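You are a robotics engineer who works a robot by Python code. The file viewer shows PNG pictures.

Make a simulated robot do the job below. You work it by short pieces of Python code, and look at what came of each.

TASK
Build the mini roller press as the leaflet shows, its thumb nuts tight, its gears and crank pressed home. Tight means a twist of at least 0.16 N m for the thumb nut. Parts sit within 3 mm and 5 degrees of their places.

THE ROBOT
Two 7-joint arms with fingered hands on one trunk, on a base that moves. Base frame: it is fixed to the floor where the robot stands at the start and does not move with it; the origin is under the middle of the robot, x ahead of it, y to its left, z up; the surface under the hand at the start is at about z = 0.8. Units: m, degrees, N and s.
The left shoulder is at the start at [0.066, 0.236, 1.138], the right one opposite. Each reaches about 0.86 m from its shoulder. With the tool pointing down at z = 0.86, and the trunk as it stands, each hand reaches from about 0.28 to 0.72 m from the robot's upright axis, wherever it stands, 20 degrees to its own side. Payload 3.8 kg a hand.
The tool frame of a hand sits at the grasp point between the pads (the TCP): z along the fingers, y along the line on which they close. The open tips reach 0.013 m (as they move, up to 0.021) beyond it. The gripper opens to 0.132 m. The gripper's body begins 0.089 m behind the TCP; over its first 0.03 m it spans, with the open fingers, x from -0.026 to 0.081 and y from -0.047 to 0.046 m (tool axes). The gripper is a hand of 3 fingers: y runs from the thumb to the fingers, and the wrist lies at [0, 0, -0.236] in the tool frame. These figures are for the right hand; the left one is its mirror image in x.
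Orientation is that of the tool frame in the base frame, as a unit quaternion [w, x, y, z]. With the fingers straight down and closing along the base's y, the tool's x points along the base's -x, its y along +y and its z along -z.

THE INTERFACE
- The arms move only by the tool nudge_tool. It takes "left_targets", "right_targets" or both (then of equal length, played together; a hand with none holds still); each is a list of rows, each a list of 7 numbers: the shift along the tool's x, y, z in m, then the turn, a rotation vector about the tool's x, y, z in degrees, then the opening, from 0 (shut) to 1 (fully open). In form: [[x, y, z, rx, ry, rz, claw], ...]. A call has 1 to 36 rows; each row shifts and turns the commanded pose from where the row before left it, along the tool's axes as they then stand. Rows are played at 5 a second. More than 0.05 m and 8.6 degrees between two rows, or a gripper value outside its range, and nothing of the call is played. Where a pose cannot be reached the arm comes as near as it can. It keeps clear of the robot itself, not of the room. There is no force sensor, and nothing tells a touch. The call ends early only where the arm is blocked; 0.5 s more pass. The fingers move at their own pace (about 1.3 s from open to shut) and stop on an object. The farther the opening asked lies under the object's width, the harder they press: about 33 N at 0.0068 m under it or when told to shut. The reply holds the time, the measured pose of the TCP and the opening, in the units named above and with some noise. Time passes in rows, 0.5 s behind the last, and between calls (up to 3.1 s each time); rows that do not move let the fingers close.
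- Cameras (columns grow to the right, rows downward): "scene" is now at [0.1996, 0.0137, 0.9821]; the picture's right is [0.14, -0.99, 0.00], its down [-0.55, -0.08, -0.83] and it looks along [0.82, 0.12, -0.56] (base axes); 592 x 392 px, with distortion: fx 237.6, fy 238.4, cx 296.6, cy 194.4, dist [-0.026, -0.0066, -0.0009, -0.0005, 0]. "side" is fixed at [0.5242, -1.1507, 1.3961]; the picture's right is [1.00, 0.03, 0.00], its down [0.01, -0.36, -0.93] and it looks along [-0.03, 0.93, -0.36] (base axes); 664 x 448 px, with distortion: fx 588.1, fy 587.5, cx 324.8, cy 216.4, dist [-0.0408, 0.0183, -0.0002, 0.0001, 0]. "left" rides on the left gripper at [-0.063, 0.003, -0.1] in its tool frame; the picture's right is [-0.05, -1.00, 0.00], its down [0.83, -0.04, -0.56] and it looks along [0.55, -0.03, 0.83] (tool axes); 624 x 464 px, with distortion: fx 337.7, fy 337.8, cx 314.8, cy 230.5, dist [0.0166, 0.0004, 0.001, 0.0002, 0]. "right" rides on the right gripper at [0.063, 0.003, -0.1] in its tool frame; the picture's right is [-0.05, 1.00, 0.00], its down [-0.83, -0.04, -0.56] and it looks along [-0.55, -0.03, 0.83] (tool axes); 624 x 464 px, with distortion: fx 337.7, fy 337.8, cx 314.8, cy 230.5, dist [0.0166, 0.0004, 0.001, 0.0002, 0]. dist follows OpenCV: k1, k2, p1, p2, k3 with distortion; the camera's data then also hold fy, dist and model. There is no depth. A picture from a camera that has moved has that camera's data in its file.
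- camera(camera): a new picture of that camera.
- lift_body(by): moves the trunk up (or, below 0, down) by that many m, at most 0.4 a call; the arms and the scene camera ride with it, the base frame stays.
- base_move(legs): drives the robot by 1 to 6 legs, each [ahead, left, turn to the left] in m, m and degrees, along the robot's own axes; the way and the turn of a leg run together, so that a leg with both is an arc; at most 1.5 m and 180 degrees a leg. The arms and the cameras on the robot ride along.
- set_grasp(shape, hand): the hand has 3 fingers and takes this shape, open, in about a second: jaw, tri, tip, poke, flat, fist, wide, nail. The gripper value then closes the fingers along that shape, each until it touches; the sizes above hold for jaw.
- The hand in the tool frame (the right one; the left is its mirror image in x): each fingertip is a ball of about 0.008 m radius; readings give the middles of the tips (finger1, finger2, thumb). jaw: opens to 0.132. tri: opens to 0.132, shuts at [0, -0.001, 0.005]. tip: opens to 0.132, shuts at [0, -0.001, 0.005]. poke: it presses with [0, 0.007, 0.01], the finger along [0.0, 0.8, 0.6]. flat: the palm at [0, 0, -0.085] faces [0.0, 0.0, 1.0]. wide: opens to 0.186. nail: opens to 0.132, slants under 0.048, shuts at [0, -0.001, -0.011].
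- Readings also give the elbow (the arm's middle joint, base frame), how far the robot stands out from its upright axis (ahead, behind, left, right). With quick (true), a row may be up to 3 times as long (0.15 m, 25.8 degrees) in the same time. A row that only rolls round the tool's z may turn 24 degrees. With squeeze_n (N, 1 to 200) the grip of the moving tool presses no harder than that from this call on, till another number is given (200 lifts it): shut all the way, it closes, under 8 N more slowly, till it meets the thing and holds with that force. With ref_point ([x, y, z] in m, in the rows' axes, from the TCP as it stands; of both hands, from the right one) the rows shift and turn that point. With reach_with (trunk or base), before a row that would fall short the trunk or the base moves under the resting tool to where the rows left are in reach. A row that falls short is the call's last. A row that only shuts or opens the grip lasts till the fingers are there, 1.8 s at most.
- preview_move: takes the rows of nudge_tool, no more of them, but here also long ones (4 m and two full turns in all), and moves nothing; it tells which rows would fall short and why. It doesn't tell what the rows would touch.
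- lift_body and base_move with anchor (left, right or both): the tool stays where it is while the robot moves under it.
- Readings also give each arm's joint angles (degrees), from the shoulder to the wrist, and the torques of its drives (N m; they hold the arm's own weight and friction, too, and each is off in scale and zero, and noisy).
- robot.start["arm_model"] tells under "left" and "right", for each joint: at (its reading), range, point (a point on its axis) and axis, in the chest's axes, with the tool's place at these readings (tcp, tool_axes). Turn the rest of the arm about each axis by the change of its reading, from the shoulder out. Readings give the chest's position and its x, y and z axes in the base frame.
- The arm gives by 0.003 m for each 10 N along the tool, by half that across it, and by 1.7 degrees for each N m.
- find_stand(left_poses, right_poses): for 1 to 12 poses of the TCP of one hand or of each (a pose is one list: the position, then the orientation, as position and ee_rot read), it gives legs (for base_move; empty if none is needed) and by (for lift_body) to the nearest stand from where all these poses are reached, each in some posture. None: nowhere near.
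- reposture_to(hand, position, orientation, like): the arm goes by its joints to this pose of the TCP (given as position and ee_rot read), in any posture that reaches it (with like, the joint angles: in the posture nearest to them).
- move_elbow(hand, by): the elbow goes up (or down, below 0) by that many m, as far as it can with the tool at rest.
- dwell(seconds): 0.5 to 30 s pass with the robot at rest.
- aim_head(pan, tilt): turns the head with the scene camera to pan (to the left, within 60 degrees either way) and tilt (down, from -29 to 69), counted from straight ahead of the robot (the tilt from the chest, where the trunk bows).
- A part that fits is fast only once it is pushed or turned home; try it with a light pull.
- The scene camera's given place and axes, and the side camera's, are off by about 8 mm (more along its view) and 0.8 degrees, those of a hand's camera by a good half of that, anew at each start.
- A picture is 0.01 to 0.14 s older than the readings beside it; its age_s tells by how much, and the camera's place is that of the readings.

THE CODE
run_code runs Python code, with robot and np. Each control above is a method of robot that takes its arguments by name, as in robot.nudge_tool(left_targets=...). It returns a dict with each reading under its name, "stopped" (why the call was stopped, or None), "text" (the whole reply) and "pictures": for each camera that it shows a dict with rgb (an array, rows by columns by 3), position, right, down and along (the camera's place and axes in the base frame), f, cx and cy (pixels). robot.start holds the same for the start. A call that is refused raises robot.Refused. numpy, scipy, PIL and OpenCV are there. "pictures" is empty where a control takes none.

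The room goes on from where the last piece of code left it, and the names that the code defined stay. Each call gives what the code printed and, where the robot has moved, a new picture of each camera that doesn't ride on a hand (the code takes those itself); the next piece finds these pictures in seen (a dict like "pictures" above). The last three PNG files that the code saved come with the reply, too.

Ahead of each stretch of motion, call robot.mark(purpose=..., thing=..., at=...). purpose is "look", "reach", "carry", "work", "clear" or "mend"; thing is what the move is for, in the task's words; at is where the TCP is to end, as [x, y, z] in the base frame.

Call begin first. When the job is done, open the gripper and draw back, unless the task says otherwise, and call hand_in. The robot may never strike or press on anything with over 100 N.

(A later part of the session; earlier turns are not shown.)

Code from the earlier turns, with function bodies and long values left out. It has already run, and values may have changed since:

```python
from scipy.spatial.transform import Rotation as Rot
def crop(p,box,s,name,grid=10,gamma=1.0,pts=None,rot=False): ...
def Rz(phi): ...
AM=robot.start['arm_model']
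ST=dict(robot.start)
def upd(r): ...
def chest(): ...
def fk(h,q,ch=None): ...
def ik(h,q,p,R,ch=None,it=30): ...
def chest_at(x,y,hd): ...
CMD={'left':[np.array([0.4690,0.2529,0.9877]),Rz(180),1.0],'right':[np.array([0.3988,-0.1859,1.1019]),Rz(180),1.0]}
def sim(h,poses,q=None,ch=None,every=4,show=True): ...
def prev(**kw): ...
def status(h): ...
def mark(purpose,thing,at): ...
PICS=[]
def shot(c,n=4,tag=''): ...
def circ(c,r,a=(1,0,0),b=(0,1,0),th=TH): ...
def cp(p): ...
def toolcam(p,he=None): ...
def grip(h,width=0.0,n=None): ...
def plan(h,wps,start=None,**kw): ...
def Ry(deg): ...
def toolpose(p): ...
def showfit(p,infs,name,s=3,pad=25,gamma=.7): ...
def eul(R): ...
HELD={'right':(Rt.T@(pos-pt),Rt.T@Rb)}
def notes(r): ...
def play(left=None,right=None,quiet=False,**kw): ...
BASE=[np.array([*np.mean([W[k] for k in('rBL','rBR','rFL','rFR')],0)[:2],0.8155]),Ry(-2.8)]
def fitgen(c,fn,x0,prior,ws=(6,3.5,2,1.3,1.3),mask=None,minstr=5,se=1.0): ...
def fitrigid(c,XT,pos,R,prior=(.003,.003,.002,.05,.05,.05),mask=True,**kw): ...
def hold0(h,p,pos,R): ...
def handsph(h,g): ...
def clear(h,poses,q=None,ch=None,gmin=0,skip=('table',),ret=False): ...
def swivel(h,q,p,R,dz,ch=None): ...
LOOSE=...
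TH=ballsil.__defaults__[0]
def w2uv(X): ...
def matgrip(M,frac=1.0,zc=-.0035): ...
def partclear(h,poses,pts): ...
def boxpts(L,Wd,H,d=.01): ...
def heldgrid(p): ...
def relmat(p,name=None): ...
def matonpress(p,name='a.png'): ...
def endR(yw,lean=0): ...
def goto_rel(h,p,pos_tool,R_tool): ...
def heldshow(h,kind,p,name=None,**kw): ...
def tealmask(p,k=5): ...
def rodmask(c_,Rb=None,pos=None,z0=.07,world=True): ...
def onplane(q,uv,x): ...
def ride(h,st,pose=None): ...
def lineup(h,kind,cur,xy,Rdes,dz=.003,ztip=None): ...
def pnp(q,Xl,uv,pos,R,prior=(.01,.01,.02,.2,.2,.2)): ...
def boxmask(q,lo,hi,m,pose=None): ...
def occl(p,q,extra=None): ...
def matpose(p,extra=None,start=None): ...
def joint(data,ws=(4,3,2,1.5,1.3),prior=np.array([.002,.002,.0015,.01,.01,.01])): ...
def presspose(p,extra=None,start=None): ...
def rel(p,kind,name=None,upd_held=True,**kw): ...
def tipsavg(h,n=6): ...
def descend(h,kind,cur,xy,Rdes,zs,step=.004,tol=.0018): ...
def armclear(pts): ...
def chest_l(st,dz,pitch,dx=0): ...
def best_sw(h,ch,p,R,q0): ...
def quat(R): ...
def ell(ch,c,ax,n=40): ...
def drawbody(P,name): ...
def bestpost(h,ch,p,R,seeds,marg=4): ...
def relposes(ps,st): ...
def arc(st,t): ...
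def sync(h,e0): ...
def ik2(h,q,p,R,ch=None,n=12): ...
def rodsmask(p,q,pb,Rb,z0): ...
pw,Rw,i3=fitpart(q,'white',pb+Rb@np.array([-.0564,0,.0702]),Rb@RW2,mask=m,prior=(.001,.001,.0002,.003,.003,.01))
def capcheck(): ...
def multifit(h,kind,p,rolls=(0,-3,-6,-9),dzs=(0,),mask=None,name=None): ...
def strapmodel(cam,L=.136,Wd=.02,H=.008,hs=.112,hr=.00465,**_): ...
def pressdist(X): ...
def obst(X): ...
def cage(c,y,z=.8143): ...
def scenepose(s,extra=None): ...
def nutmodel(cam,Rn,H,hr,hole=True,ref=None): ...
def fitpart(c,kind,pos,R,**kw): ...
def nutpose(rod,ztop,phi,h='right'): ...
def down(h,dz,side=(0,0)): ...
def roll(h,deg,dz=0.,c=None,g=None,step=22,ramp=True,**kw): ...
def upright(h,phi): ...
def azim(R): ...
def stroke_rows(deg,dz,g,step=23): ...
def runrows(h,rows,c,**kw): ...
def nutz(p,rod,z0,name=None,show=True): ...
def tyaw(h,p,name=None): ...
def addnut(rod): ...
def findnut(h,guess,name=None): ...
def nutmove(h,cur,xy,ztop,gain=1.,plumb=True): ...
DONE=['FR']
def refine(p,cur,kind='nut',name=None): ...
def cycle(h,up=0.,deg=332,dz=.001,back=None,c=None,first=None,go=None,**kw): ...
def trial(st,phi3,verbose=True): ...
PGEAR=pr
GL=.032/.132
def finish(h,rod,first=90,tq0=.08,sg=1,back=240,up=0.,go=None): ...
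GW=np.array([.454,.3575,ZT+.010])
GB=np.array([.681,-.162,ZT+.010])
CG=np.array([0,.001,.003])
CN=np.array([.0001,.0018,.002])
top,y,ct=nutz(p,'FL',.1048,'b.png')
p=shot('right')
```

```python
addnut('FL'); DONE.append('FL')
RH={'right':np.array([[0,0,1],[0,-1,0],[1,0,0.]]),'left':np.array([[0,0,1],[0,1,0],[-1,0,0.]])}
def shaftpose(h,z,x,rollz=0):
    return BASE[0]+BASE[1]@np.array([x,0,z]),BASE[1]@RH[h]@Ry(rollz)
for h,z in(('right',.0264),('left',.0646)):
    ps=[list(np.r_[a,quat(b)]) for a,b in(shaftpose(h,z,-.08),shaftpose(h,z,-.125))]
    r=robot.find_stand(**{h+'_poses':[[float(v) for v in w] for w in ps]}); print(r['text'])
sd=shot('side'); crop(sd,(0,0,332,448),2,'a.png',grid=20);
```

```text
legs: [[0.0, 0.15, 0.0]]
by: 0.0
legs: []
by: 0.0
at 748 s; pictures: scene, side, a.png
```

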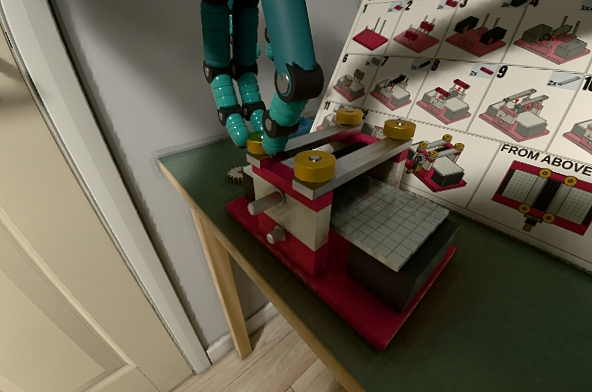

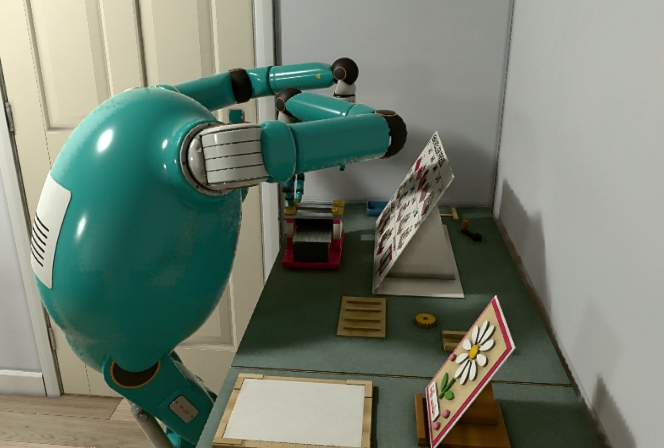

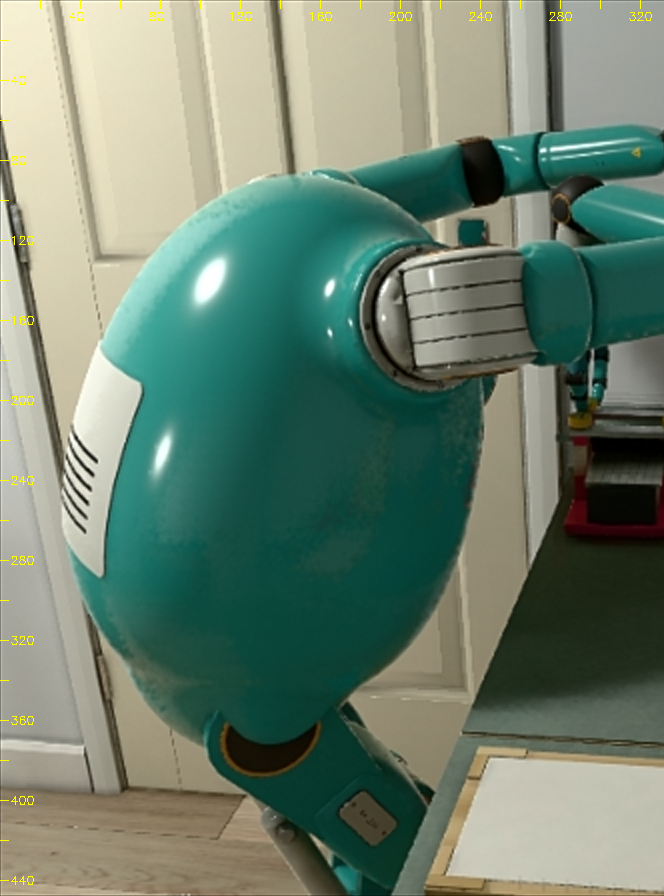

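```python
def trunkclear(h,pose,pts,ch):
    c,Rc=ch; p,R,g=pose; S=handsph(h,g)
    A=np.vstack([np.c_[p+S[:,:3]@R.T,S[:,3]],np.linspace([*pts[5],.042],[*pts[3],.052],10),[[*pts[3],.066]]])
    Y=(A[:,:3]-c)@Rc-[0,0,-.13]; k=np.linalg.norm(Y/[.2,.215,.28],axis=1); d=np.linalg.norm(Y,axis=1)*(1-1/k)-A[:,3]
    return d.min()
def walk(h,ps,q,ch,label=''):
    out=sim(h,ps,q,ch,show=False); tc=min(trunkclear(h,a,o[2],ch) for a,o in zip(ps,out)); lim=np.array(AM[h]['range']); Q=np.array([o[0] for o in out])
    print(label,'trunk %.0f'%(tc*1000),'margin',np.minimum(Q-lim[:,0],lim[:,1]-Q).min(0).round(),end=' '); clear(h,ps,q,ch); return out[-1][0]
stB=tuple(ST['robot x, y, heading'])
def gearseq(st,phir,phil,rr=0,rl=0,upl=.06):
    ch=chest(); chC=chest_at(*st)
    p0,R0,g=CMD['right']; R=Rz(phir); pg=GB-R@CG
    ps=plan('right',[(p0+[0,0,.04],R0,.036),((.52,-.03,.975),Rot.from_matrix([R0,R]).mean().as_matrix()),(pg+[0,0,.06],R,.058),(pg,R)]); q=walk('right',ps,ST['right_joint angles'],ch,'pickR')
    WR=(pg+[-.04,0,.12],R,.3); q=sim('right',plan('right',[WR[:2]],start=ps[-1]),q,ch,show=False)[-1][0]
    for t in(.33,.66): a=arc(st,t); walk('right',[ride('right',a,WR)],q,chest_at(*a),'  ride')
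    W=ride('right',st,WR); pa,Ra=shaftpose('right',.0264,-.12,rr); pb,_=shaftpose('right',.0264,-.08,rr)
    ps=plan('right',[(pa,Ra),(pb,Ra)],start=W); print('  from',W[0],azim(W[1]).round()); qr=walk('right',ps,q,chC,'pressR')
    p0,R0,g=CMD['left']; R=Rz(phil); pg=GW-R@CG
    q=swivel('left',ST['left_joint angles'],p0,R0,upl)
    ps=plan('left',[(pg+[0,0,.08],R,.058),(pg,R)]); q=walk('left',ps,q,ch,'pickL')
    WL=(pg+[0,-.02,.17],R,.3); q=sim('left',plan('left',[WL[:2]],start=ps[-1]),q,ch,show=False)[-1][0]
    for t in(.33,.66,1): a=arc(st,t); walk('left',[ride('left',a,WL)],q,chest_at(*a),'  ride')
    W=ride('left',st,WL); pa,Ra=shaftpose('left',.0646,-.135,rl); pb,_=shaftpose('left',.0646,-.08,rl)
    ps=plan('left',[(pa,Ra),(pb,Ra)],start=W); print('  from',W[0],azim(W[1]).round()); ql=walk('left',ps,q,chC,'pressL')
LOOSE.pop('gB',None); LOOSE.pop('n3',None)
gearseq((-.2,.05,8),30,235)
```

```text
pickR trunk 99 margin [61. 40. 76.  3. 59. 17. 36.] right n 23 ikerr 0.0002 q end [ 68. 102. -71. 122.  88. -62. 136.] elbow [ 0.589 -0.41   1.188] {'hand-leaflet': (6, 17), 'hand-rods': (12, 0), 'hand-chan': (-1, 22), 'hand-press': (11, 0)}
  ride trunk 266 margin [92. 33. 85. 12. 61. 40. 35.] right n 1 ikerr 0.0001 q end [ 78. 114. -62. 132. 103. -75. 137.] elbow [ 0.359 -0.482  1.24 ] {}
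  ride trunk 266 margin [92. 33. 85. 12. 61. 40. 35.] right n 1 ikerr 0.0001 q end [ 78. 114. -62. 132. 103. -75. 137.] elbow [ 0.167 -0.496  1.24 ] {}
  from [ 0.1866 -0.2829  0.9337] 1.0
pressR trunk -11 margin [92.  8. 78.  1. 65.  0.  0.] right n 16 ikerr 0.0189 q end [ 38. -15. -33.  74. -89. -58. 172.] elbow [-0.038 -0.052  0.837] {'hand-rods': (7, 15), 'hand-press': (3, 15)}
pickL trunk 266 margin [53. 74. 48. 44. 78. 30. 95.] left n 12 ikerr 0.0001 q end [107.  55. -99.  99. -86.  66.  -7.] elbow [0.2   0.458 1.171] {'hand-press': (31, 11), 'arm-leftwall': (30, 9)}
  ride trunk 268 margin [ 47.  83.  56.  42.  93.  33. 164.] left n 1 ikerr 0.0001 q end [123.  60. -91. 102. -71.  82.  -8.] elbow [0.145 0.45  1.254] {'arm-leftwall': (41, 0)}
  ride trunk 268 margin [ 47.  83.  56.  42.  93.  33. 164.] left n 1 ikerr 0.0001 q end [123.  60. -91. 102. -71.  82.  -8.] elbow [0.111 0.459 1.254] {'arm-leftwall': (34, 0)}
  ride trunk 268 margin [ 47.  83.  56.  42.  93.  33. 164.] left n 1 ikerr 0.0001 q end [123.  60. -91. 102. -71.  82.  -8.] elbow [0.079 0.473 1.254] {'arm-leftwall': (22, 0)}
  from [0.2666 0.2426 0.9837] 206.0
pressL trunk 88 margin [32. 32.  4. 10.  2. 10. 92.] left n 16 ikerr 0.0492 q end [ 125.   10. -143.  109. -162.   99.   75.] elbow [0.152 0.227 1.185] {'hand-rods': (7, 15), 'hand-press': (1, 15), 'arm-leftwall': (16, 2)}
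at 748 s; pictures: none, as the robot has not moved
```

```python
rng=np.random.default_rng(0)
def postures(h,p,R,ch,n=60,g=.3):
    lim=np.array(AM[h]['range']); res=[]
    for _ in range(n):
        q0=lim[:,0]+(lim[:,1]-lim[:,0])*(.15+.7*rng.random(7)); q,e,pts=ik(h,q0,p,R,ch,it=80)
        if e>5e-4: continue
        m=np.minimum(q-lim[:,0],lim[:,1]-q); tc=trunkclear(h,(p,R,g),pts,ch); ac=armclear(pts); res.append((q,m.min(),tc,min(ac['leftwall'],ac['lever']),pts[3]))
    return res
for st in[(-.2,.05,8),(-.2,.15,0),(-.25,.12,0),(-.2,.2,-15)]:
    ch=chest_at(*st); print('== stand',st)
    res=postures('right',*shaftpose('right',.0264,-.10),ch)
    res=[r for r in res if r[2]>0 and r[1]>5]; res.sort(key=lambda r:(np.sign(r[0][5]),r[4][2]))
    for r in res[::max(1,len(res)//8)]: print(r[0].round(),'margin %.0f trunk %.0f wall %.0f'%(r[1],r[2]*1000,r[3]*1000),r[4].round(2))
```

```text
== stand (-0.2, 0.05, 8)
[  99.    3. -115.   78.    7. -109. -138.] margin 6 trunk 120 wall 306 [ 0.17 -0.03  1.04]
[ 40.  -9. -44.  77. 100.  68.  -8.] margin 14 trunk 15 wall 306 [-0.02 -0.07  0.83]
[ 42.  -7. -47.  77. 103.  71.  -7.] margin 16 trunk 26 wall 306 [-0.   -0.08  0.84]
== stand (-0.2, 0.15, 0)
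== stand (-0.25, 0.12, 0)
[ 112.   -3. -135.   77.   23.  -94. -120.] margin 12 trunk 107 wall 306 [0.1  0.04 1.1 ]
[ 44.  -5. -43.  77. 106.  59.  -8.] margin 18 trunk 42 wall 306 [-0.06 -0.05  0.84]
== stand (-0.2, 0.2, -15)
[ 35.  -5. -47.  86. 106.  46. -14.] margin 18 trunk 22 wall 306 [-0.11 -0.01  0.82]
[ 38.  -3. -50.  86. 109.  50. -12.] margin 20 trunk 37 wall 306 [-0.09 -0.02  0.82]
at 748 s; pictures: none, as the robot has not moved
```

```python
def walkq(h,ps,q,ch):
    out=sim(h,ps,q,ch,show=False); lim=np.array(AM[h]['range']); Q=np.array([o[0] for o in out])
    tc=min(trunkclear(h,a,o[2],ch) for a,o in zip(ps,out)); ac=min(min(armclear(o[2])[k] for k in('leftwall','lever')) for o in out)
    return Q[-1],max(o[1] for o in out),np.minimum(Q-lim[:,0],lim[:,1]-Q).min(0),tc,ac,out[-1][2][3]
ch=chest()
Rr_=Rz(275); WR=(GB+[-.03,0,.10],Rr_,.3); qR=ik2('right',ST['right_joint angles'],np.array([.52,-.03,.975]),Rz(210))[0]; qR=ik2('right',qR,*WR[:2])[0]
Rl_=Rz(120); WL=(GW+[0,-.0,.15],Rl_,.3); qL=ik2('left',swivel('left',ST['left_joint angles'],*CMD['left'][:2],.03),*WL[:2])[0]; print(qR.round(),qL.round())
for st in[(-.2,.05,15),(-.25,.05,20),(-.25,.1,20),(-.3,.1,20),(-.3,.05,25),(-.25,.1,30),(-.3,.1,35),(-.25,.15,35),(-.2,.15,40),(-.15,-.05,10),(-.2,0,15)]:
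    chC=chest_at(*st); print('== stand',st)
    for h,W0,q0,z in(('right',WR,qR,.0264),('left',WL,qL,.0646)):
        W=ride(h,st,W0); pa,Ra=shaftpose(h,z,-.13); pb,_=shaftpose(h,z,-.08)
        ps=plan(h,[(pa,Ra),(pb,Ra)],start=W); q,e,m,tc,ac,el=walkq(h,ps,q0,chC)
        print('  ',h,W[0].round(2),q.round(),'err %.3f'%e,'margin',m.round(),'trunk %.0f wall %.0f'%(tc*1000,ac*1000),el.round(2))
```

```text
[  66.  112.  -55.  130.  101.  -72. -109.] [ 106.   60.  -72.  100.  -82.   91. -123.]
== stand (-0.2, 0.05, 15)
   right [ 0.23 -0.24  0.91] [ 114.   -1. -137.   82.   37. -102. -114.] err 0.000 margin [56. 20. 10.  6. 68.  0. 58.] trunk 86 wall 302 [0.17 0.05 1.1 ]
   left [0.25 0.32 0.96] [  27.    5.  -17.  102. -163.   15. -101.] err 0.065 margin [65. 28. 75. 14.  1. 27. 52.] trunk 56 wall -74 [-0.15  0.32  0.81]
== stand (-0.25, 0.05, 20)
   right [ 0.21 -0.2   0.91] [ 109.    9. -134.   80.   29. -101. -119.] err 0.000 margin [60. 31. 13.  9. 68.  1. 53.] trunk 126 wall 299 [0.16 0.04 1.1 ]
   left [0.17 0.36 0.96] [  41.    8.  -23.   88. -162.   12.  -93.] err 0.075 margin [65. 31. 75. 23.  2. 27. 51.] trunk 87 wall -67 [-0.15  0.35  0.83]
== stand (-0.25, 0.1, 20)
   right [ 0.21 -0.15  0.91] [ 110.   14. -138.   90.   29. -104. -112.] err 0.000 margin [59. 36.  9.  8. 68.  0. 60.] trunk 118 wall 291 [0.17 0.07 1.11]
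   left [0.17 0.41 0.96] [  53.   33.  -36.  118. -157.   58.  -75.] err 0.222 margin [65. 56. 75. 22.  7. 27. 52.] trunk 140 wall -110 [-0.12  0.52  0.9 ]
== stand (-0.3, 0.1, 20)
   right [ 0.16 -0.15  0.91] [ 104.   22. -129.   82.   16.  -99. -123.] err 0.000 margin [66. 38. 18. 10. 68.  1. 49.] trunk 150 wall 291 [0.14 0.02 1.09]
   left [0.12 0.41 0.96] [  59.   18.  -37.   80. -164.   17.  -69.] err 0.121 margin [65. 41. 75. 29.  0. 27. 51.] trunk 140 wall -101 [-0.12  0.45  0.89]
== stand (-0.3, 0.05, 25)
   right [ 0.18 -0.16  0.91] [ 103.   21. -128.   78.   20.  -99. -124.] err 0.000 margin [66. 38. 19. 11. 68.  0. 48.] trunk 163 wall 295 [0.14 0.02 1.08]
   left [0.09 0.39 0.96] [  53.    1.  -24.   69. -164.    7.  -92.] err 0.061 margin [65. 24. 75. 31.  0. 27. 51.] trunk 68 wall -60 [-0.16  0.32  0.86]
== stand (-0.25, 0.1, 30)
   right [ 0.24 -0.07  0.91] [ 110.   22. -143.   99.   34. -108. -103.] err 0.000 margin [58. 38.  4.  9. 67.  0. 66.] trunk 129 wall 277 [0.2  0.11 1.12]
   left [0.11 0.47 0.96] [  66.   22.  -51.   88. -162.   22.  -57.] err 0.143 margin [65. 45. 75. 26.  2. 27. 52.] trunk 134 wall -116 [-0.12  0.49  0.93]
== stand (-0.3, 0.1, 35)
   right [ 0.21 -0.02  0.91] [ 105.   35. -137.   97.   23. -107. -111.] err 0.000 margin [64. 38. 10. 11. 67.  1. 61.] trunk 167 wall 269 [0.19 0.08 1.11]
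   left [0.03 0.5  0.96] [  74.   16.  -54.   78. -158.   20.  -59.] err 0.150 margin [65. 39. 75. 33.  6. 27. 52.] trunk 144 wall -110 [-0.13  0.48  0.98]
== stand (-0.25, 0.15, 35)
   right [0.26 0.03 0.91] [ 106.   36. -142.  109.   27. -114. -101.] err 0.027 margin [58. 37.  5.  7. 67.  0. 65.] trunk 123 wall 252 [0.24 0.12 1.12]
   left [0.08 0.55 0.96] [  80.   22.  -65.   91. -164.   29.  -40.] err 0.174 margin [65. 45. 75. 26.  0. 27. 52.] trunk 111 wall -164 [-0.1   0.56  0.98]
== stand (-0.2, 0.15, 40)
   right [0.31 0.07 0.91] [ 110.   29. -146.  116.   45. -114.  -88.] err 0.041 margin [57. 37.  1.  3. 67.  0. 66.] trunk 91 wall 208 [0.27 0.2  1.13]
   left [0.09 0.58 0.96] [  78.   21.  -66.   97. -164.   31.  -40.] err 0.176 margin [65. 44. 75. 21.  0. 27. 52.] trunk 69 wall -168 [-0.09  0.56  0.97]
== stand (-0.15, -0.05, 10)
   right [ 0.26 -0.37  0.91] [ 109.  -20. -131.   54.   36.  -98. -131.] err 0.000 margin [52.  1. 16.  4. 68.  1. 41.] trunk 29 wall 306 [ 0.14 -0.02  1.06]
   left [0.32 0.18 0.96] [  13.   -3.   -3.  118. -163.   23. -110.] err 0.000 margin [65. 20. 75.  8.  1. 27. 51.] trunk 9 wall 1 [-0.15  0.17  0.8 ]
== stand (-0.2, 0, 15)
   right [ 0.23 -0.29  0.91] [ 112.   -7. -135.   69.   37.  -99. -122.] err 0.000 margin [56. 15. 12.  6. 68.  0. 50.] trunk 87 wall 305 [0.15 0.02 1.09]
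   left [0.25 0.27 0.96] [  23.  -18.   -2.  105. -160.   22. -128.] err 0.000 margin [65.  5. 75. 15.  1. 27. 44.] trunk -48 wall -33 [-0.16  0.15  0.82]
at 748 s; pictures: none, as the robot has not moved
```

```python
def optpost(h,p,R,ch,seeds,g=.3):
    lim=np.array(AM[h]['range']); res=[]
    for q0 in seeds:
        q,e,pts=ik(h,q0,p,R,ch,it=100)
        if e>5e-4: continue
        def score(q,pts):
            m=np.minimum(q-lim[:,0],lim[:,1]-q).min(); tc=trunkclear(h,(p,R,g),pts,ch); ac=armclear(pts); w=min(ac['leftwall'],ac['lever'])
            return min(m/25,tc/.07,w/.05,1.5),m,tc,w
        best=(score(q,pts),q,pts)
        for sg in(1,-1):
            qq=q.copy(); n0=None
            for k in range(40):
                p1,R1,pt,axs=fk(h,qq,ch); J=np.c_[np.cross(axs,p1-pt),axs].T; n=np.linalg.svd(J)[2][-1]
                n=n*(sg if n0 is None else np.sign(n@n0)); n0=n; qq,e,pt=ik(h,qq+n*5,p,R,ch)
                if e>5e-4 or (np.minimum(qq-lim[:,0],lim[:,1]-qq).min()<1): break
                s=score(qq,pt)
                if s[0]>best[0][0]: best=(s,qq.copy(),pt)
        res.append(best)
    return res
SE={'right':[(44,5,-43,77,106,59,-8),(104,22,-129,82,16,-99,-123)],'left':[(44,5,-43,77,-106,-59,8),(104,22,-129,82,-16,99,123)]}
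for st in[(-.2,.05,15),(-.25,.05,20),(-.25,.1,15),(-.3,.1,15),(-.25,.1,25),(-.3,.12,30),(-.22,.12,20),(-.2,0,5)]:
    chC=chest_at(*st); print('== stand',st)
    for h,z in(('right',.0264),('left',.0646)):
        for s,q,pts in optpost(h,*shaftpose(h,z,-.10),chC,SE[h]): print('  ',h,q.round(),'score %.2f margin %.0f trunk %.0f wall %.0f'%(s[0],s[1],s[2]*1000,s[3]*1000),pts[3].round(2))
```

```text
== stand (-0.2, 0.05, 15)
   right [ 48.   5. -55.  84. 115.  85.  -5.] score 1.11 margin 28 trunk 82 wall 306 [ 0.06 -0.1   0.84]
   right [ 114.   -3. -137.   84.   39. -105. -113.] score 0.40 margin 10 trunk 108 wall 305 [0.16 0.06 1.11]
== stand (-0.25, 0.05, 20)
   right [ 49.  10. -49.  83. 118.  83.  -4.] score 1.28 margin 32 trunk 106 wall 306 [ 0.05 -0.1   0.85]
   right [ 110.    8. -135.   83.   32. -104. -117.] score 0.46 margin 11 trunk 147 wall 306 [0.15 0.05 1.1 ]
== stand (-0.25, 0.1, 15)
   right [ 47.  13. -51.  88. 119.  80.  -5.] score 1.41 margin 35 trunk 114 wall 306 [ 0.03 -0.09  0.85]
   right [ 111.    9. -136.   88.   28. -104. -114.] score 0.43 margin 11 trunk 150 wall 305 [0.15 0.06 1.11]
   left [ 47.  12. -47.  94. 130.  45. -17.] score 1.38 margin 34 trunk 112 wall 106 [-0.1   0.4   0.84]
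== stand (-0.3, 0.1, 15)
   right [ 54.  15. -51.  80. 125.  77.   0.] score 1.50 margin 38 trunk 132 wall 306 [ 0.02 -0.09  0.87]
   right [  80.   25.  -91.   81.  -21.  -97. -154.] score 0.70 margin 18 trunk 186 wall 306 [ 0.11 -0.07  0.98]
== stand (-0.25, 0.1, 25)
   right [ 35.  14. -38.  97. 112.  77. -10.] score 1.50 margin 37 trunk 108 wall 306 [ 0.02 -0.09  0.82]
   right [ 110.   17. -139.   97.   32. -109. -107.] score 0.23 margin 6 trunk 167 wall 299 [0.18 0.09 1.11]
== stand (-0.3, 0.12, 30)
   right [ 31.  17. -26.  98. 113.  69. -10.] score 1.50 margin 40 trunk 117 wall 306 [-0.02 -0.07  0.82]
   right [  64.   45.  -78.   99.  -30. -105. -160.] score 0.41 margin 10 trunk 210 wall 306 [ 0.15 -0.08  0.96]
== stand (-0.22, 0.12, 20)
   right [ 35.  15. -44.  99. 112.  79. -10.] score 1.44 margin 36 trunk 106 wall 306 [ 0.03 -0.09  0.82]
== stand (-0.2, 0, 5)
   right [ 75.  -6. -83.  61. 145.  95.  14.] score 0.69 margin 17 trunk 70 wall 306 [ 0.1  -0.09  0.93]
   right [  86.   -6.  -97.   61.  -16.  -99. -155.] score 0.62 margin 16 trunk 79 wall 306 [ 0.12 -0.07  0.97]
at 748 s; pictures: none, as the robot has not moved
```

```python
GEAR=dict(N=18,rt=.0207,rr=.0168,wt=.0008,wr=.0021,H=.010,hr=.0051)
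def gearmodel(cam,N,rt,rr,wt,wr,H,hr,sides=True,hole=True):
    S=[]
    for k in range(N):
        Rk=Ry(360*k/N); u=Rk[:,0]
        loc=[((rr,-wr),(rt,-wt),(.3,.55,.8)),((rt,wt),(rr,wr),(.2,.45,.7)),((rt,-wt),(rt,wt),(.5,))]
        for a,b,ts in loc:
            a=Rk@np.r_[a,0]; b=Rk@np.r_[b,0]; t=np.array(ts)[:,None]; S.append((a*(1-t)+b*t,np.tile((b-a)/np.linalg.norm(b-a),(len(ts),1))))
        Rg=Ry(360*(k+.5)/N); S.append(((Rg@[rr*1.008,0,0])[None],Rg[:,1][None]))
        if sides and u@cam>rt+.015: S.append(((u*rt-[0,0,H])[None],Rk[:,1][None]))
    if hole: S.append(circ((0,0,0),hr,th=TH[::2]))
    return np.vstack([s[0] for s in S]),np.vstack([s[1] for s in S])
def fitgear(c,pos,R,yaws=(0,5,10,15),prior=(.003,.003,.002,.02,.02,.1),**kw):
    best=None
    for dy in yaws:
        R0=R@Ry(dy); r=fitrigid(c,gearmodel(R0.T@(c['position']-pos),**GEAR),pos,R0,prior=prior,**kw); sc=r[2]['inl']-np.median(np.abs(r[2]['r']))*.5
        if best is None or sc>best[0]: best=(sc,r)
    return best[1]
def shape(c,pos,R,mask):
    def fn(x):
        G=dict(GEAR); G.update(rt=GEAR['rt']+x[3],rr=GEAR['rr']+x[4],wt=GEAR['wt']+x[5],wr=GEAR['wr']+x[6],hr=GEAR['hr']+x[7]); X,T=gearmodel(np.zeros(3),**G,sides=False); R1=R@Ry(np.degrees(x[2])); return pos+[x[0],x[1],0]+X@R1.T,T@R1.T
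    x,inf=fitgen(c,fn,np.zeros(8),(.002,.002,.05,.001,.001,.0005,.0005,.0005),ws=(2,1.5,1.3,1.3),mask=mask); print(np.round(x*1000,2),inf['inl']); return x,inf
q=cp(PGEAR); pos,R,inf=fitgear(q,GB,np.eye(3),prior=(.003,.003,.0003,.002,.002,.1),mask=tealmask(PGEAR),ws=(3,2,1.3,1.3)); print(pos,eul(R),inf['inl']); x,i2=shape(q,pos,R,tealmask(PGEAR)); showfit(q,[i2],'a.png',9,pad=10); GBp=(pos,R)
pw=[pp for pp in PICS if pp['cam']=='left' and 603<pp['t']<607][-1]; q=cp(pw)
pos,R,inf=fitgear(q,GW+[-.002,0,0],np.eye(3),prior=(.003,.003,.0003,.002,.002,.1),mask=tealmask(pw),ws=(4,3,2,1.3,1.3)); print(pos,eul(R),inf['inl']); x,i2=shape(q,pos,R,tealmask(pw)); showfit(q,[i2],'b.png',9,pad=10); GWp=(pos,R)
```

```text
[ 0.6809 -0.1621  0.8108] [13.15  0.    0.01] 0.9823529411764705
[ 0.01  0.01 -0.07  0.23  0.28  0.08 -0.13  0.04] 1.0
Traceback (most recent call last):
  File "code310", line 24, in <module>
    pw=[pp for pp in PICS if pp['cam']=='left' and 603<pp['t']<607][-1]; q=cp(pw)
                                                       ~~^^^^^
KeyError: 't'
at 748 s; pictures: a.png
```

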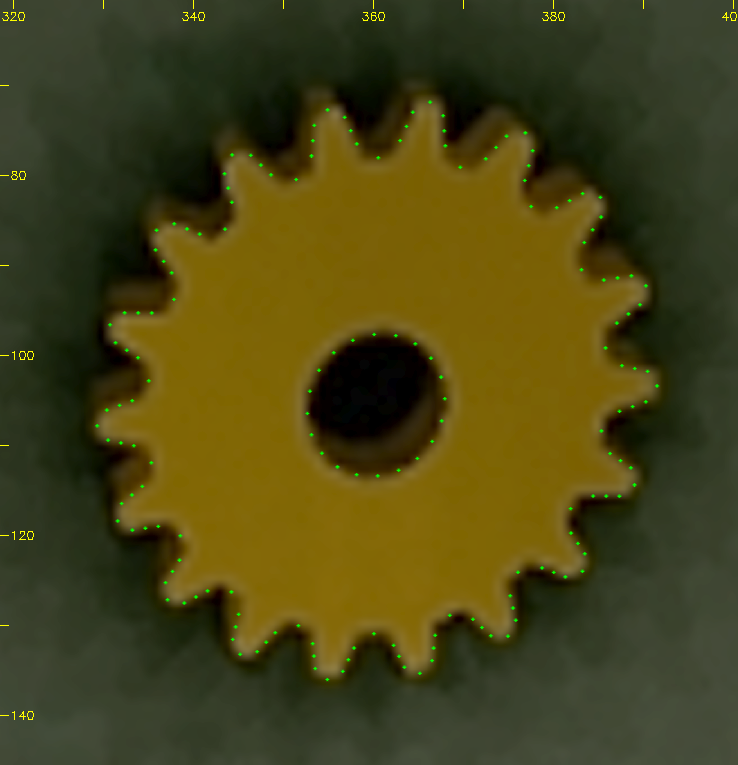

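```python
GEAR.update(rt=.0209,rr=.01705,wt=.00088,wr=.00198,hr=.00514)
pw=[pp for pp in PICS if pp['cam']=='left' and 603<pp.get('t',0)<607][-1]; q=cp(pw)
pos,R,inf=fitgear(q,GW+[-.002,0,0],np.eye(3),prior=(.003,.003,.0003,.002,.002,.1),mask=tealmask(pw),ws=(4,3,2,1.3,1.3)); print(pos,eul(R),inf['inl']); x,i2=shape(q,pos,R,tealmask(pw)); showfit(q,[inf],'b.png',9,pad=10); GWp=(pos,R)
p0,R0,g=CMD['right']; print(azim(R0))
for phi in(130,150,170,190,210,230):
    R=Rz(phi); pg=GB-R@CG
    ps=plan('right',[(p0+[0,0,.04],R0,.036),((.50,-.03,.975),Rot.from_matrix([R0,R]).mean().as_matrix()),(pg+[-.05,-.02,.11],R,.056),(pg+[0,0,.04],R),(pg,R)]); walk('right',ps[3:],ST['right_joint angles'],chest(),str(phi))
p0,R0,g=CMD['left']
for up in(0,.04,.06):
    q=swivel('left',ST['left_joint angles'],p0,R0,up); R=Rz(245); pg=GW-R@CG
    walk('left',plan('left',[(pg+[0,0,.08],R,.056),(pg,R)]),q,chest(),'up %.2f'%up)
```

```text
[0.4513 0.3573 0.8108] [ 2.8  -0.    0.02] 0.9825581395348837
[ 0.02  0.01 -0.86  0.13  0.25  0.15  0.2  -0.17] 0.9939024390243902
170.9774193652999
130 trunk 87 margin [ 65.  26.  85.   0.  57.  16. 102.] right n 15 ikerr 0.0002 q end [ 38.  99. -37. 121.  87. -69.  36.] elbow [ 0.583 -0.424  1.159] {'hand-leaflet': (34, 14), 'hand-chan': (44, 13), 'hand-press': (42, 0)}
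150 trunk 81 margin [ 65.  26.  85.   0.  57.  16. 108.] right n 15 ikerr 0.0002 q end [ 37.  98. -36. 121.  87. -69.  16.] elbow [ 0.582 -0.424  1.157] {'hand-rods': (44, 0), 'hand-press': (42, 0)}
170 trunk 76 margin [ 65.  26.  85.   0.  56.  16. 112.] right n 15 ikerr 0.0002 q end [ 36.  98. -35. 121.  87. -70.  -5.] elbow [ 0.582 -0.425  1.155] {'hand-rods': (43, 0), 'hand-chan': (42, 13), 'hand-press': (41, 0)}
190 trunk 71 margin [ 65.  26.  85.   0.  56.  15. 116.] right n 15 ikerr 0.0002 q end [ 36.  98. -34. 120.  87. -70. -25.] elbow [ 0.582 -0.425  1.155] {'hand-rods': (42, 0), 'hand-chan': (26, 14), 'hand-press': (40, 0)}
210 trunk 68 margin [ 65.  26.  85.   0.  57.  15. 120.] right n 15 ikerr 0.0002 q end [ 37.  98. -35. 120.  87. -69. -45.] elbow [ 0.582 -0.425  1.156] {'hand-rods': (41, 0), 'hand-chan': (11, 14), 'hand-rest': (42, 14), 'hand-press': (39, 0)}
230 trunk 65 margin [ 65.  26.  85.   0.  57.  15. 105.] right n 15 ikerr 0.0002 q end [ 37.  98. -36. 120.  87. -69. -65.] elbow [ 0.583 -0.424  1.156] {'hand-rods': (40, 0), 'hand-chan': (2, 14), 'hand-rest': (34, 14), 'hand-press': (39, 0)}
up 0.00 trunk 260 margin [66. 71. 76. 44. 65. 17. 97.] left n 14 ikerr 0.0001 q end [ 88.  53. -71.  99. -99.  84.   2.] elbow [0.179 0.465 1.088] {'hand-press': (40, 13), 'arm-leftwall': (21, 10), 'arm-lever': (0, 13)}
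up 0.04 trunk 265 margin [57. 74. 57. 44. 74. 26. 96.] left n 14 ikerr 0.0001 q end [101.  55. -90.  99. -90.  71.   3.] elbow [0.192 0.463 1.146] {'hand-press': (40, 13), 'arm-leftwall': (24, 11)}
up 0.06 trunk 265 margin [52. 74. 47. 44. 79. 30. 95.] left n 14 ikerr 0.0001 q end [ 108.   55. -100.   99.  -85.   65.    3.] elbow [0.201 0.457 1.173] {'hand-press': (40, 13), 'arm-leftwall': (30, 11)}
at 748 s; pictures: b.png
```

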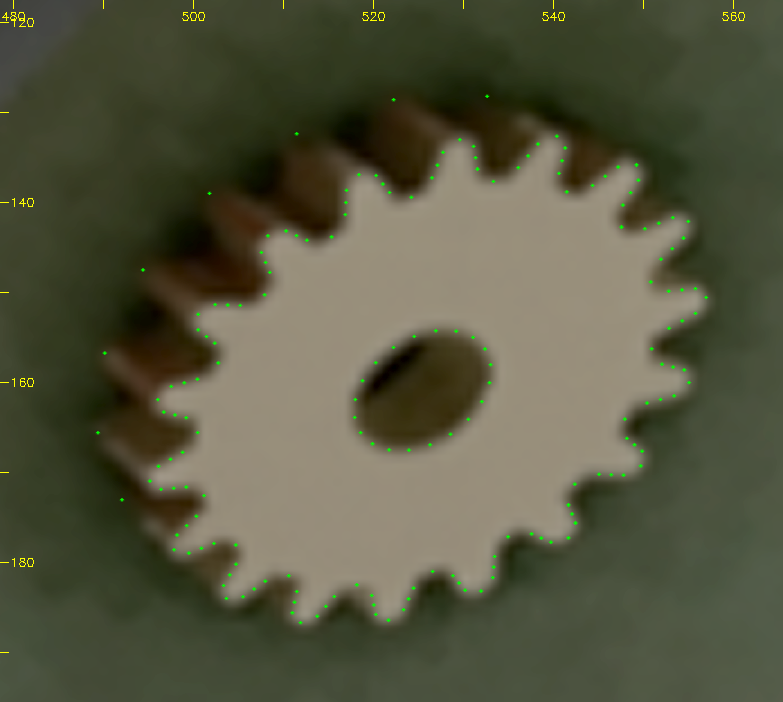

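```python
mark('clear','thumb nut',CMD['right'][0]+[0,0,.04])
grip('right',.034,12)
mark('reach','gears',GW)
r=upd(robot.move_elbow(hand='left',by=.05)); notes(r); status('left')
GB=GBp[0].copy(); GW=GWp[0].copy()
p0,R0,g=CMD['right']; RgB=Rz(162); pg=GB-RgB@CG-np.array([0,.0045,-.0025])
psr=plan('right',[(p0+[0,0,.04],R0,.036),((.55,0.0,.975),RgB),(pg+[-.03,-.01,.11],RgB,.056),(pg+[0,0,.03],RgB)]); walk('right',psr,ST['right_joint angles'],chest(),'R')
RgW=Rz(245); pg=GW-RgW@CG+np.array([.001,0,0])
psl=plan('left',[(pg+[0.005,0,.09],RgW,.056),(pg+[0,0,.05],RgW)],step=.02,astep=5.5); walk('left',psl,ST['left_joint angles'],chest(),'L')
print(len(psr),len(psl)); n=max(len(psr),len(psl)); psl=[CMD['left']]*(n-len(psl))+psl; prev(right=psr+[psr[-1]]*(n-len(psr)),left=psl)
```

```text
width 0.0347 tips [[0.0122, 0.0254, 0.0048], [-0.0113, 0.0247, 0.0066], [-0.0001, -0.027, 0.0043]]
left t 751.0 pos [0.5187 0.3693 0.9752] err mm [-1.3 -0.7  0.2] rot err [ 0.43 -0.34  0.21] w 0.0505 q [115.0, 51.1, -82.1, 82.2, -77.1, 88.3, -79.4] elb [0.2254, 0.4375, 1.2122] tq [15.75, 5.29, 7.13, -0.68, -0.12, 0.1, -0.23]
R trunk 112 margin [ 61.  33.  80.   9.  61.  17. 113.] right n 17 ikerr 0.0002 q end [ 64. 106. -62. 123.  93. -66.   2.] elbow [ 0.576 -0.42   1.204] {'hand-leaflet': (26, 11), 'hand-rods': (17, 0), 'hand-press': (12, 0)}
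L trunk 265 margin [55. 74. 56. 43. 80. 27. 95.] left n 18 ikerr 0.0002 q end [108.  58. -91. 101. -84.  74.   3.] elbow [0.186 0.463 1.181] {'arm-leftwall': (25, 17)}
17 18
every row is in reach
at 751 s; pictures: scene, side
```

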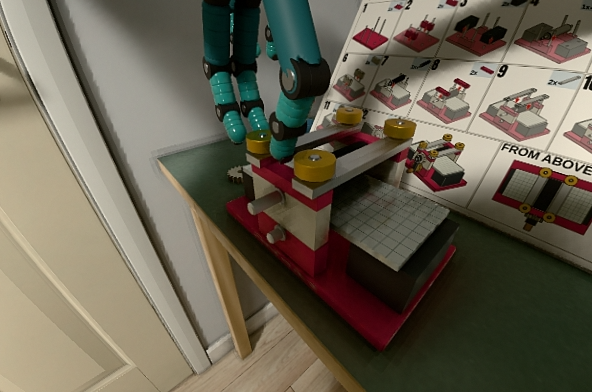

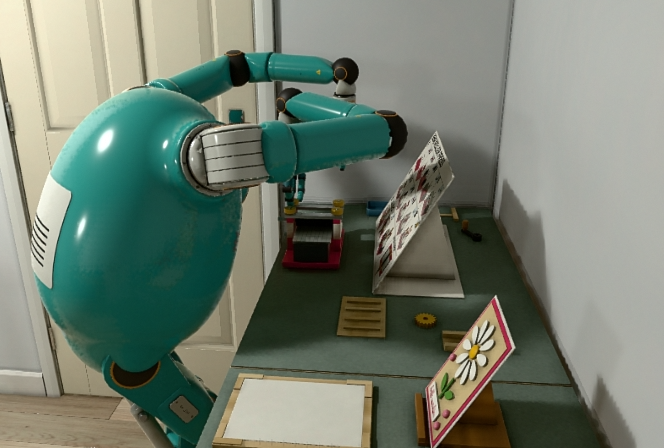

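```python
play(right=psr,left=psl)
def findgear(h,pos,R,name=None,zs=.0015):
    p=shot(h); q=cp(p); best=None
    for d in[(0,0),(.003,0),(-.003,0),(0,.003),(0,-.003)]:
        r=fitgear(q,pos+[*d,0],R,yaws=(0,-4,4),prior=(.004,.004,zs,.004,.004,.1),mask=tealmask(p)); sc=r[2]['inl']-np.median(np.abs(r[2]['r']))*.5
        if best is None or sc>best[0]: best=(sc,r)
        if r[2]['inl']>.9: break
    pos,R,inf=best[1]; pt,Rt=toolpose(p); print(h,'gear',pos,eul(R),'inl %.2f'%inf['inl'],'n',inf['n'],'in tool',np.round(Rt.T@(pos-pt)*1000,2),'sd',np.round(inf['sd'][:3]*1000,2))
    if name: showfit(q,[inf],name,4,pad=60)
    return p,pos,R
pr,gb,Rgb=findgear('right',*GBp,'a.png'); pl,gw,Rgw=findgear('left',*GWp,'b.png')
```

```text
left t 755.1 pos [0.451  0.3561 0.864 ] err mm [-2.2 -0.8  0.2] rot err [ 0.5  -0.36  0.5 ] w 0.0558 q [108.0, 58.5, -91.2, 102.1, -85.1, 73.5, 4.0] elb [0.1855, 0.4645, 1.1799] tq [14.1, 4.94, 6.93, -0.43, -0.13, 0.04, -0.2]
right t 755.1 pos [ 0.6803 -0.1616  0.8429] err mm [-0.3  6.  -3.4] rot err [ 0.19 -0.26  0.39] w 0.0551 q [63.5, 105.3, -62.1, 123.3, 91.9, -65.4, 2.5] elb [0.5792, -0.4163, 1.1991] tq [6.75, 12.0, 4.37, 0.36, -0.25, 0.01, 0.08]
right gear [ 0.6807 -0.1621  0.8102] [13.15  0.   -0.  ] inl 0.98 n 169 in tool [ 0.23 -0.18 32.29] sd [0.18 0.08 0.38]
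left gear [0.4552 0.3582 0.8117] [2.94 0.01 0.  ] inl 0.96 n 170 in tool [-1.93 -1.4  52.12] sd [0.1 0.2 0.6]
at 755 s; pictures: scene, side, a.png, b.png
```

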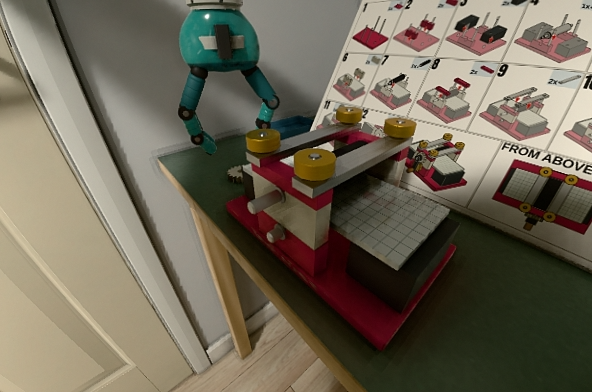

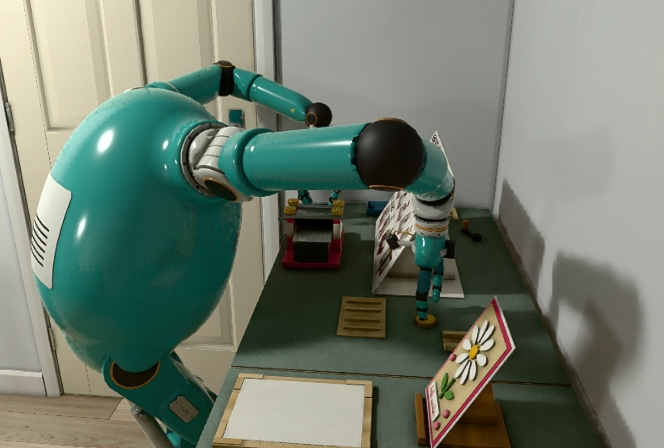

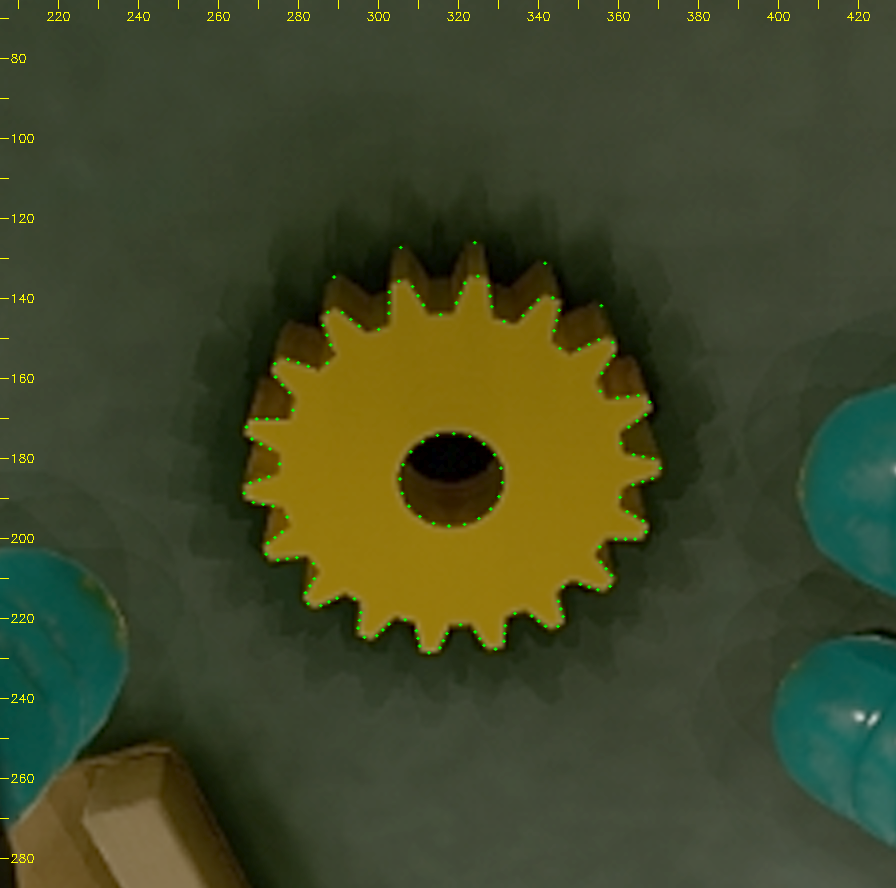

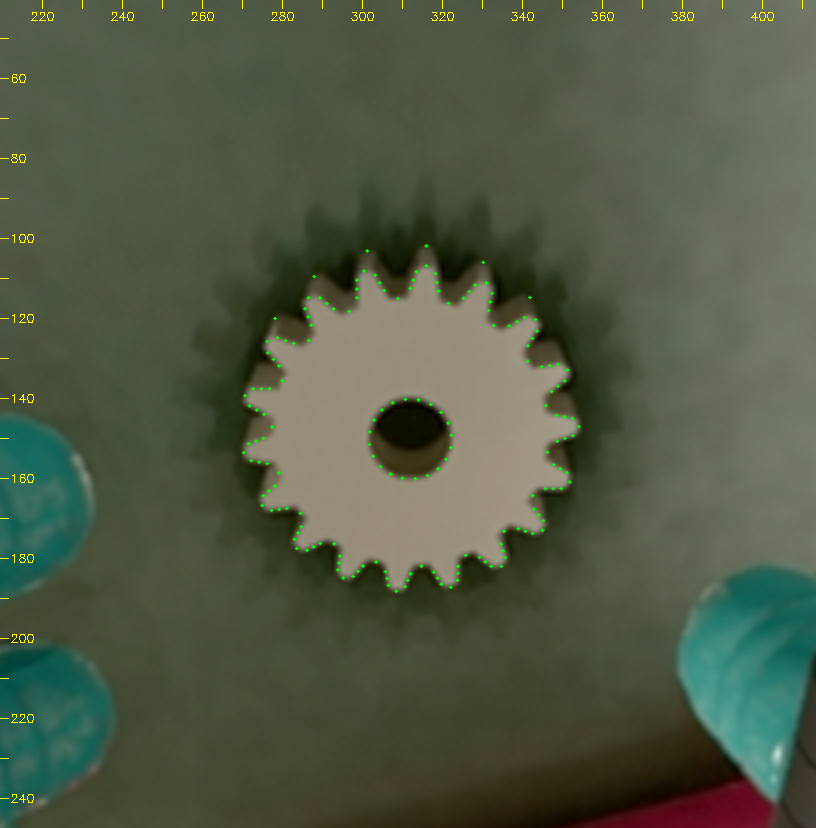

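```python
CG=np.array([0,.0014,.0040]); RgB=Rz(153.15); RgW=Rz(242.9)
a=goto_rel('right',pr,gb-RgB@CG,RgB); b=goto_rel('left',pl,gw-RgW@CG,RgW)
psr=plan('right',[(a[0]+[0,0,.012],a[1],.052),(a[0],a[1],.051)],step=.012,astep=5); psl=plan('left',[(b[0]+[0,0,.015],b[1],.052),(b[0],b[1],.051)],step=.014)
walk('right',psr,ST['right_joint angles'],chest(),'R'); walk('left',psl,ST['left_joint angles'],chest(),'L')
play(right=psr,left=psl)
def heldgear(h,p,name=None,yaws=(0,),prior=(.002,.002,.002,.05,.05,.1)):
    c=toolcam(p); pos,R,inf=fitgear(c,*HELD[h],yaws=yaws,prior=prior,mask=tealmask(p),ws=(4,3,2,1.3,1.3)); HELD[h]=(pos,R)
    print(h,'held',np.round(pos*1000,2),'axis in tool',np.round(np.degrees(R[:2,2]),2),'inl %.2f n %d'%(inf['inl'],inf['n']),'tips in part',np.round((np.array(ST[h+'_fingertips'])-pos)@R*1000,1).tolist())
    if name: showfit(c,[inf],name,4,pad=50)
    return inf
for h,n,Rn in(('right',gb,Rgb),('left',gw,Rgw)):
    p=shot(h); hold0(h,p,n,Rn); heldgear(h,p,'a.png' if h=='right' else 'b.png',prior=(.002,.002,.002,.004,.004,.1))
```

```text
R trunk 271 margin [107.  41.  83.  21.  71.  50. 160.] right n 5 ikerr 0.0001 q end [ 61. 104. -64. 122.  90. -63.  12.] elbow [ 0.584 -0.416  1.191] {}
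L trunk 269 margin [ 63.  78.  54.  43.  77.  42. 170.] left n 6 ikerr 0.0001 q end [103.  55. -93.  98. -87.  70.  -0.] elbow [0.197 0.462 1.155] {'hand-press': (40, 5), 'arm-leftwall': (24, 0)}
left t 756.7 pos [0.4559 0.3588 0.8148] err mm [-1.   0.8 -0.9] rot err [ 0.5  -0.    0.13] w 0.0511 q [103.5, 54.9, -93.6, 97.9, -87.9, 69.4, 0.2] elb [0.1988, 0.461, 1.1547] tq [15.25, 5.62, 6.64, 0.07, -0.04, 0.08, -0.18]
right t 756.7 pos [ 0.6802 -0.1627  0.8141] err mm [ 0.4  6.1 -3.9] rot err [ 0.56 -0.2   0.21] w 0.0511 q [60.7, 102.3, -63.8, 121.7, 88.5, -62.8, 12.5] elb [0.5839, -0.416, 1.1885] tq [5.79, 12.63, 3.92, 0.94, -0.2, 0.13, 0.09]
right held [-0.44  1.08  4.19] axis in tool [0.16 0.26] inl 0.99 n 169 tips in part [[11.4, 32.3, -0.3], [30.2, 17.1, -0.7], [-23.3, -28.0, 0.1]]
left held [1.13 1.12 3.89] axis in tool [0.21 0.3 ] inl 0.95 n 169 tips in part [[-21.5, 27.7, -1.6], [-33.8, 6.3, -0.5], [32.2, -17.7, 0.4]]
at 757 s; pictures: scene, side, a.png, b.png
```

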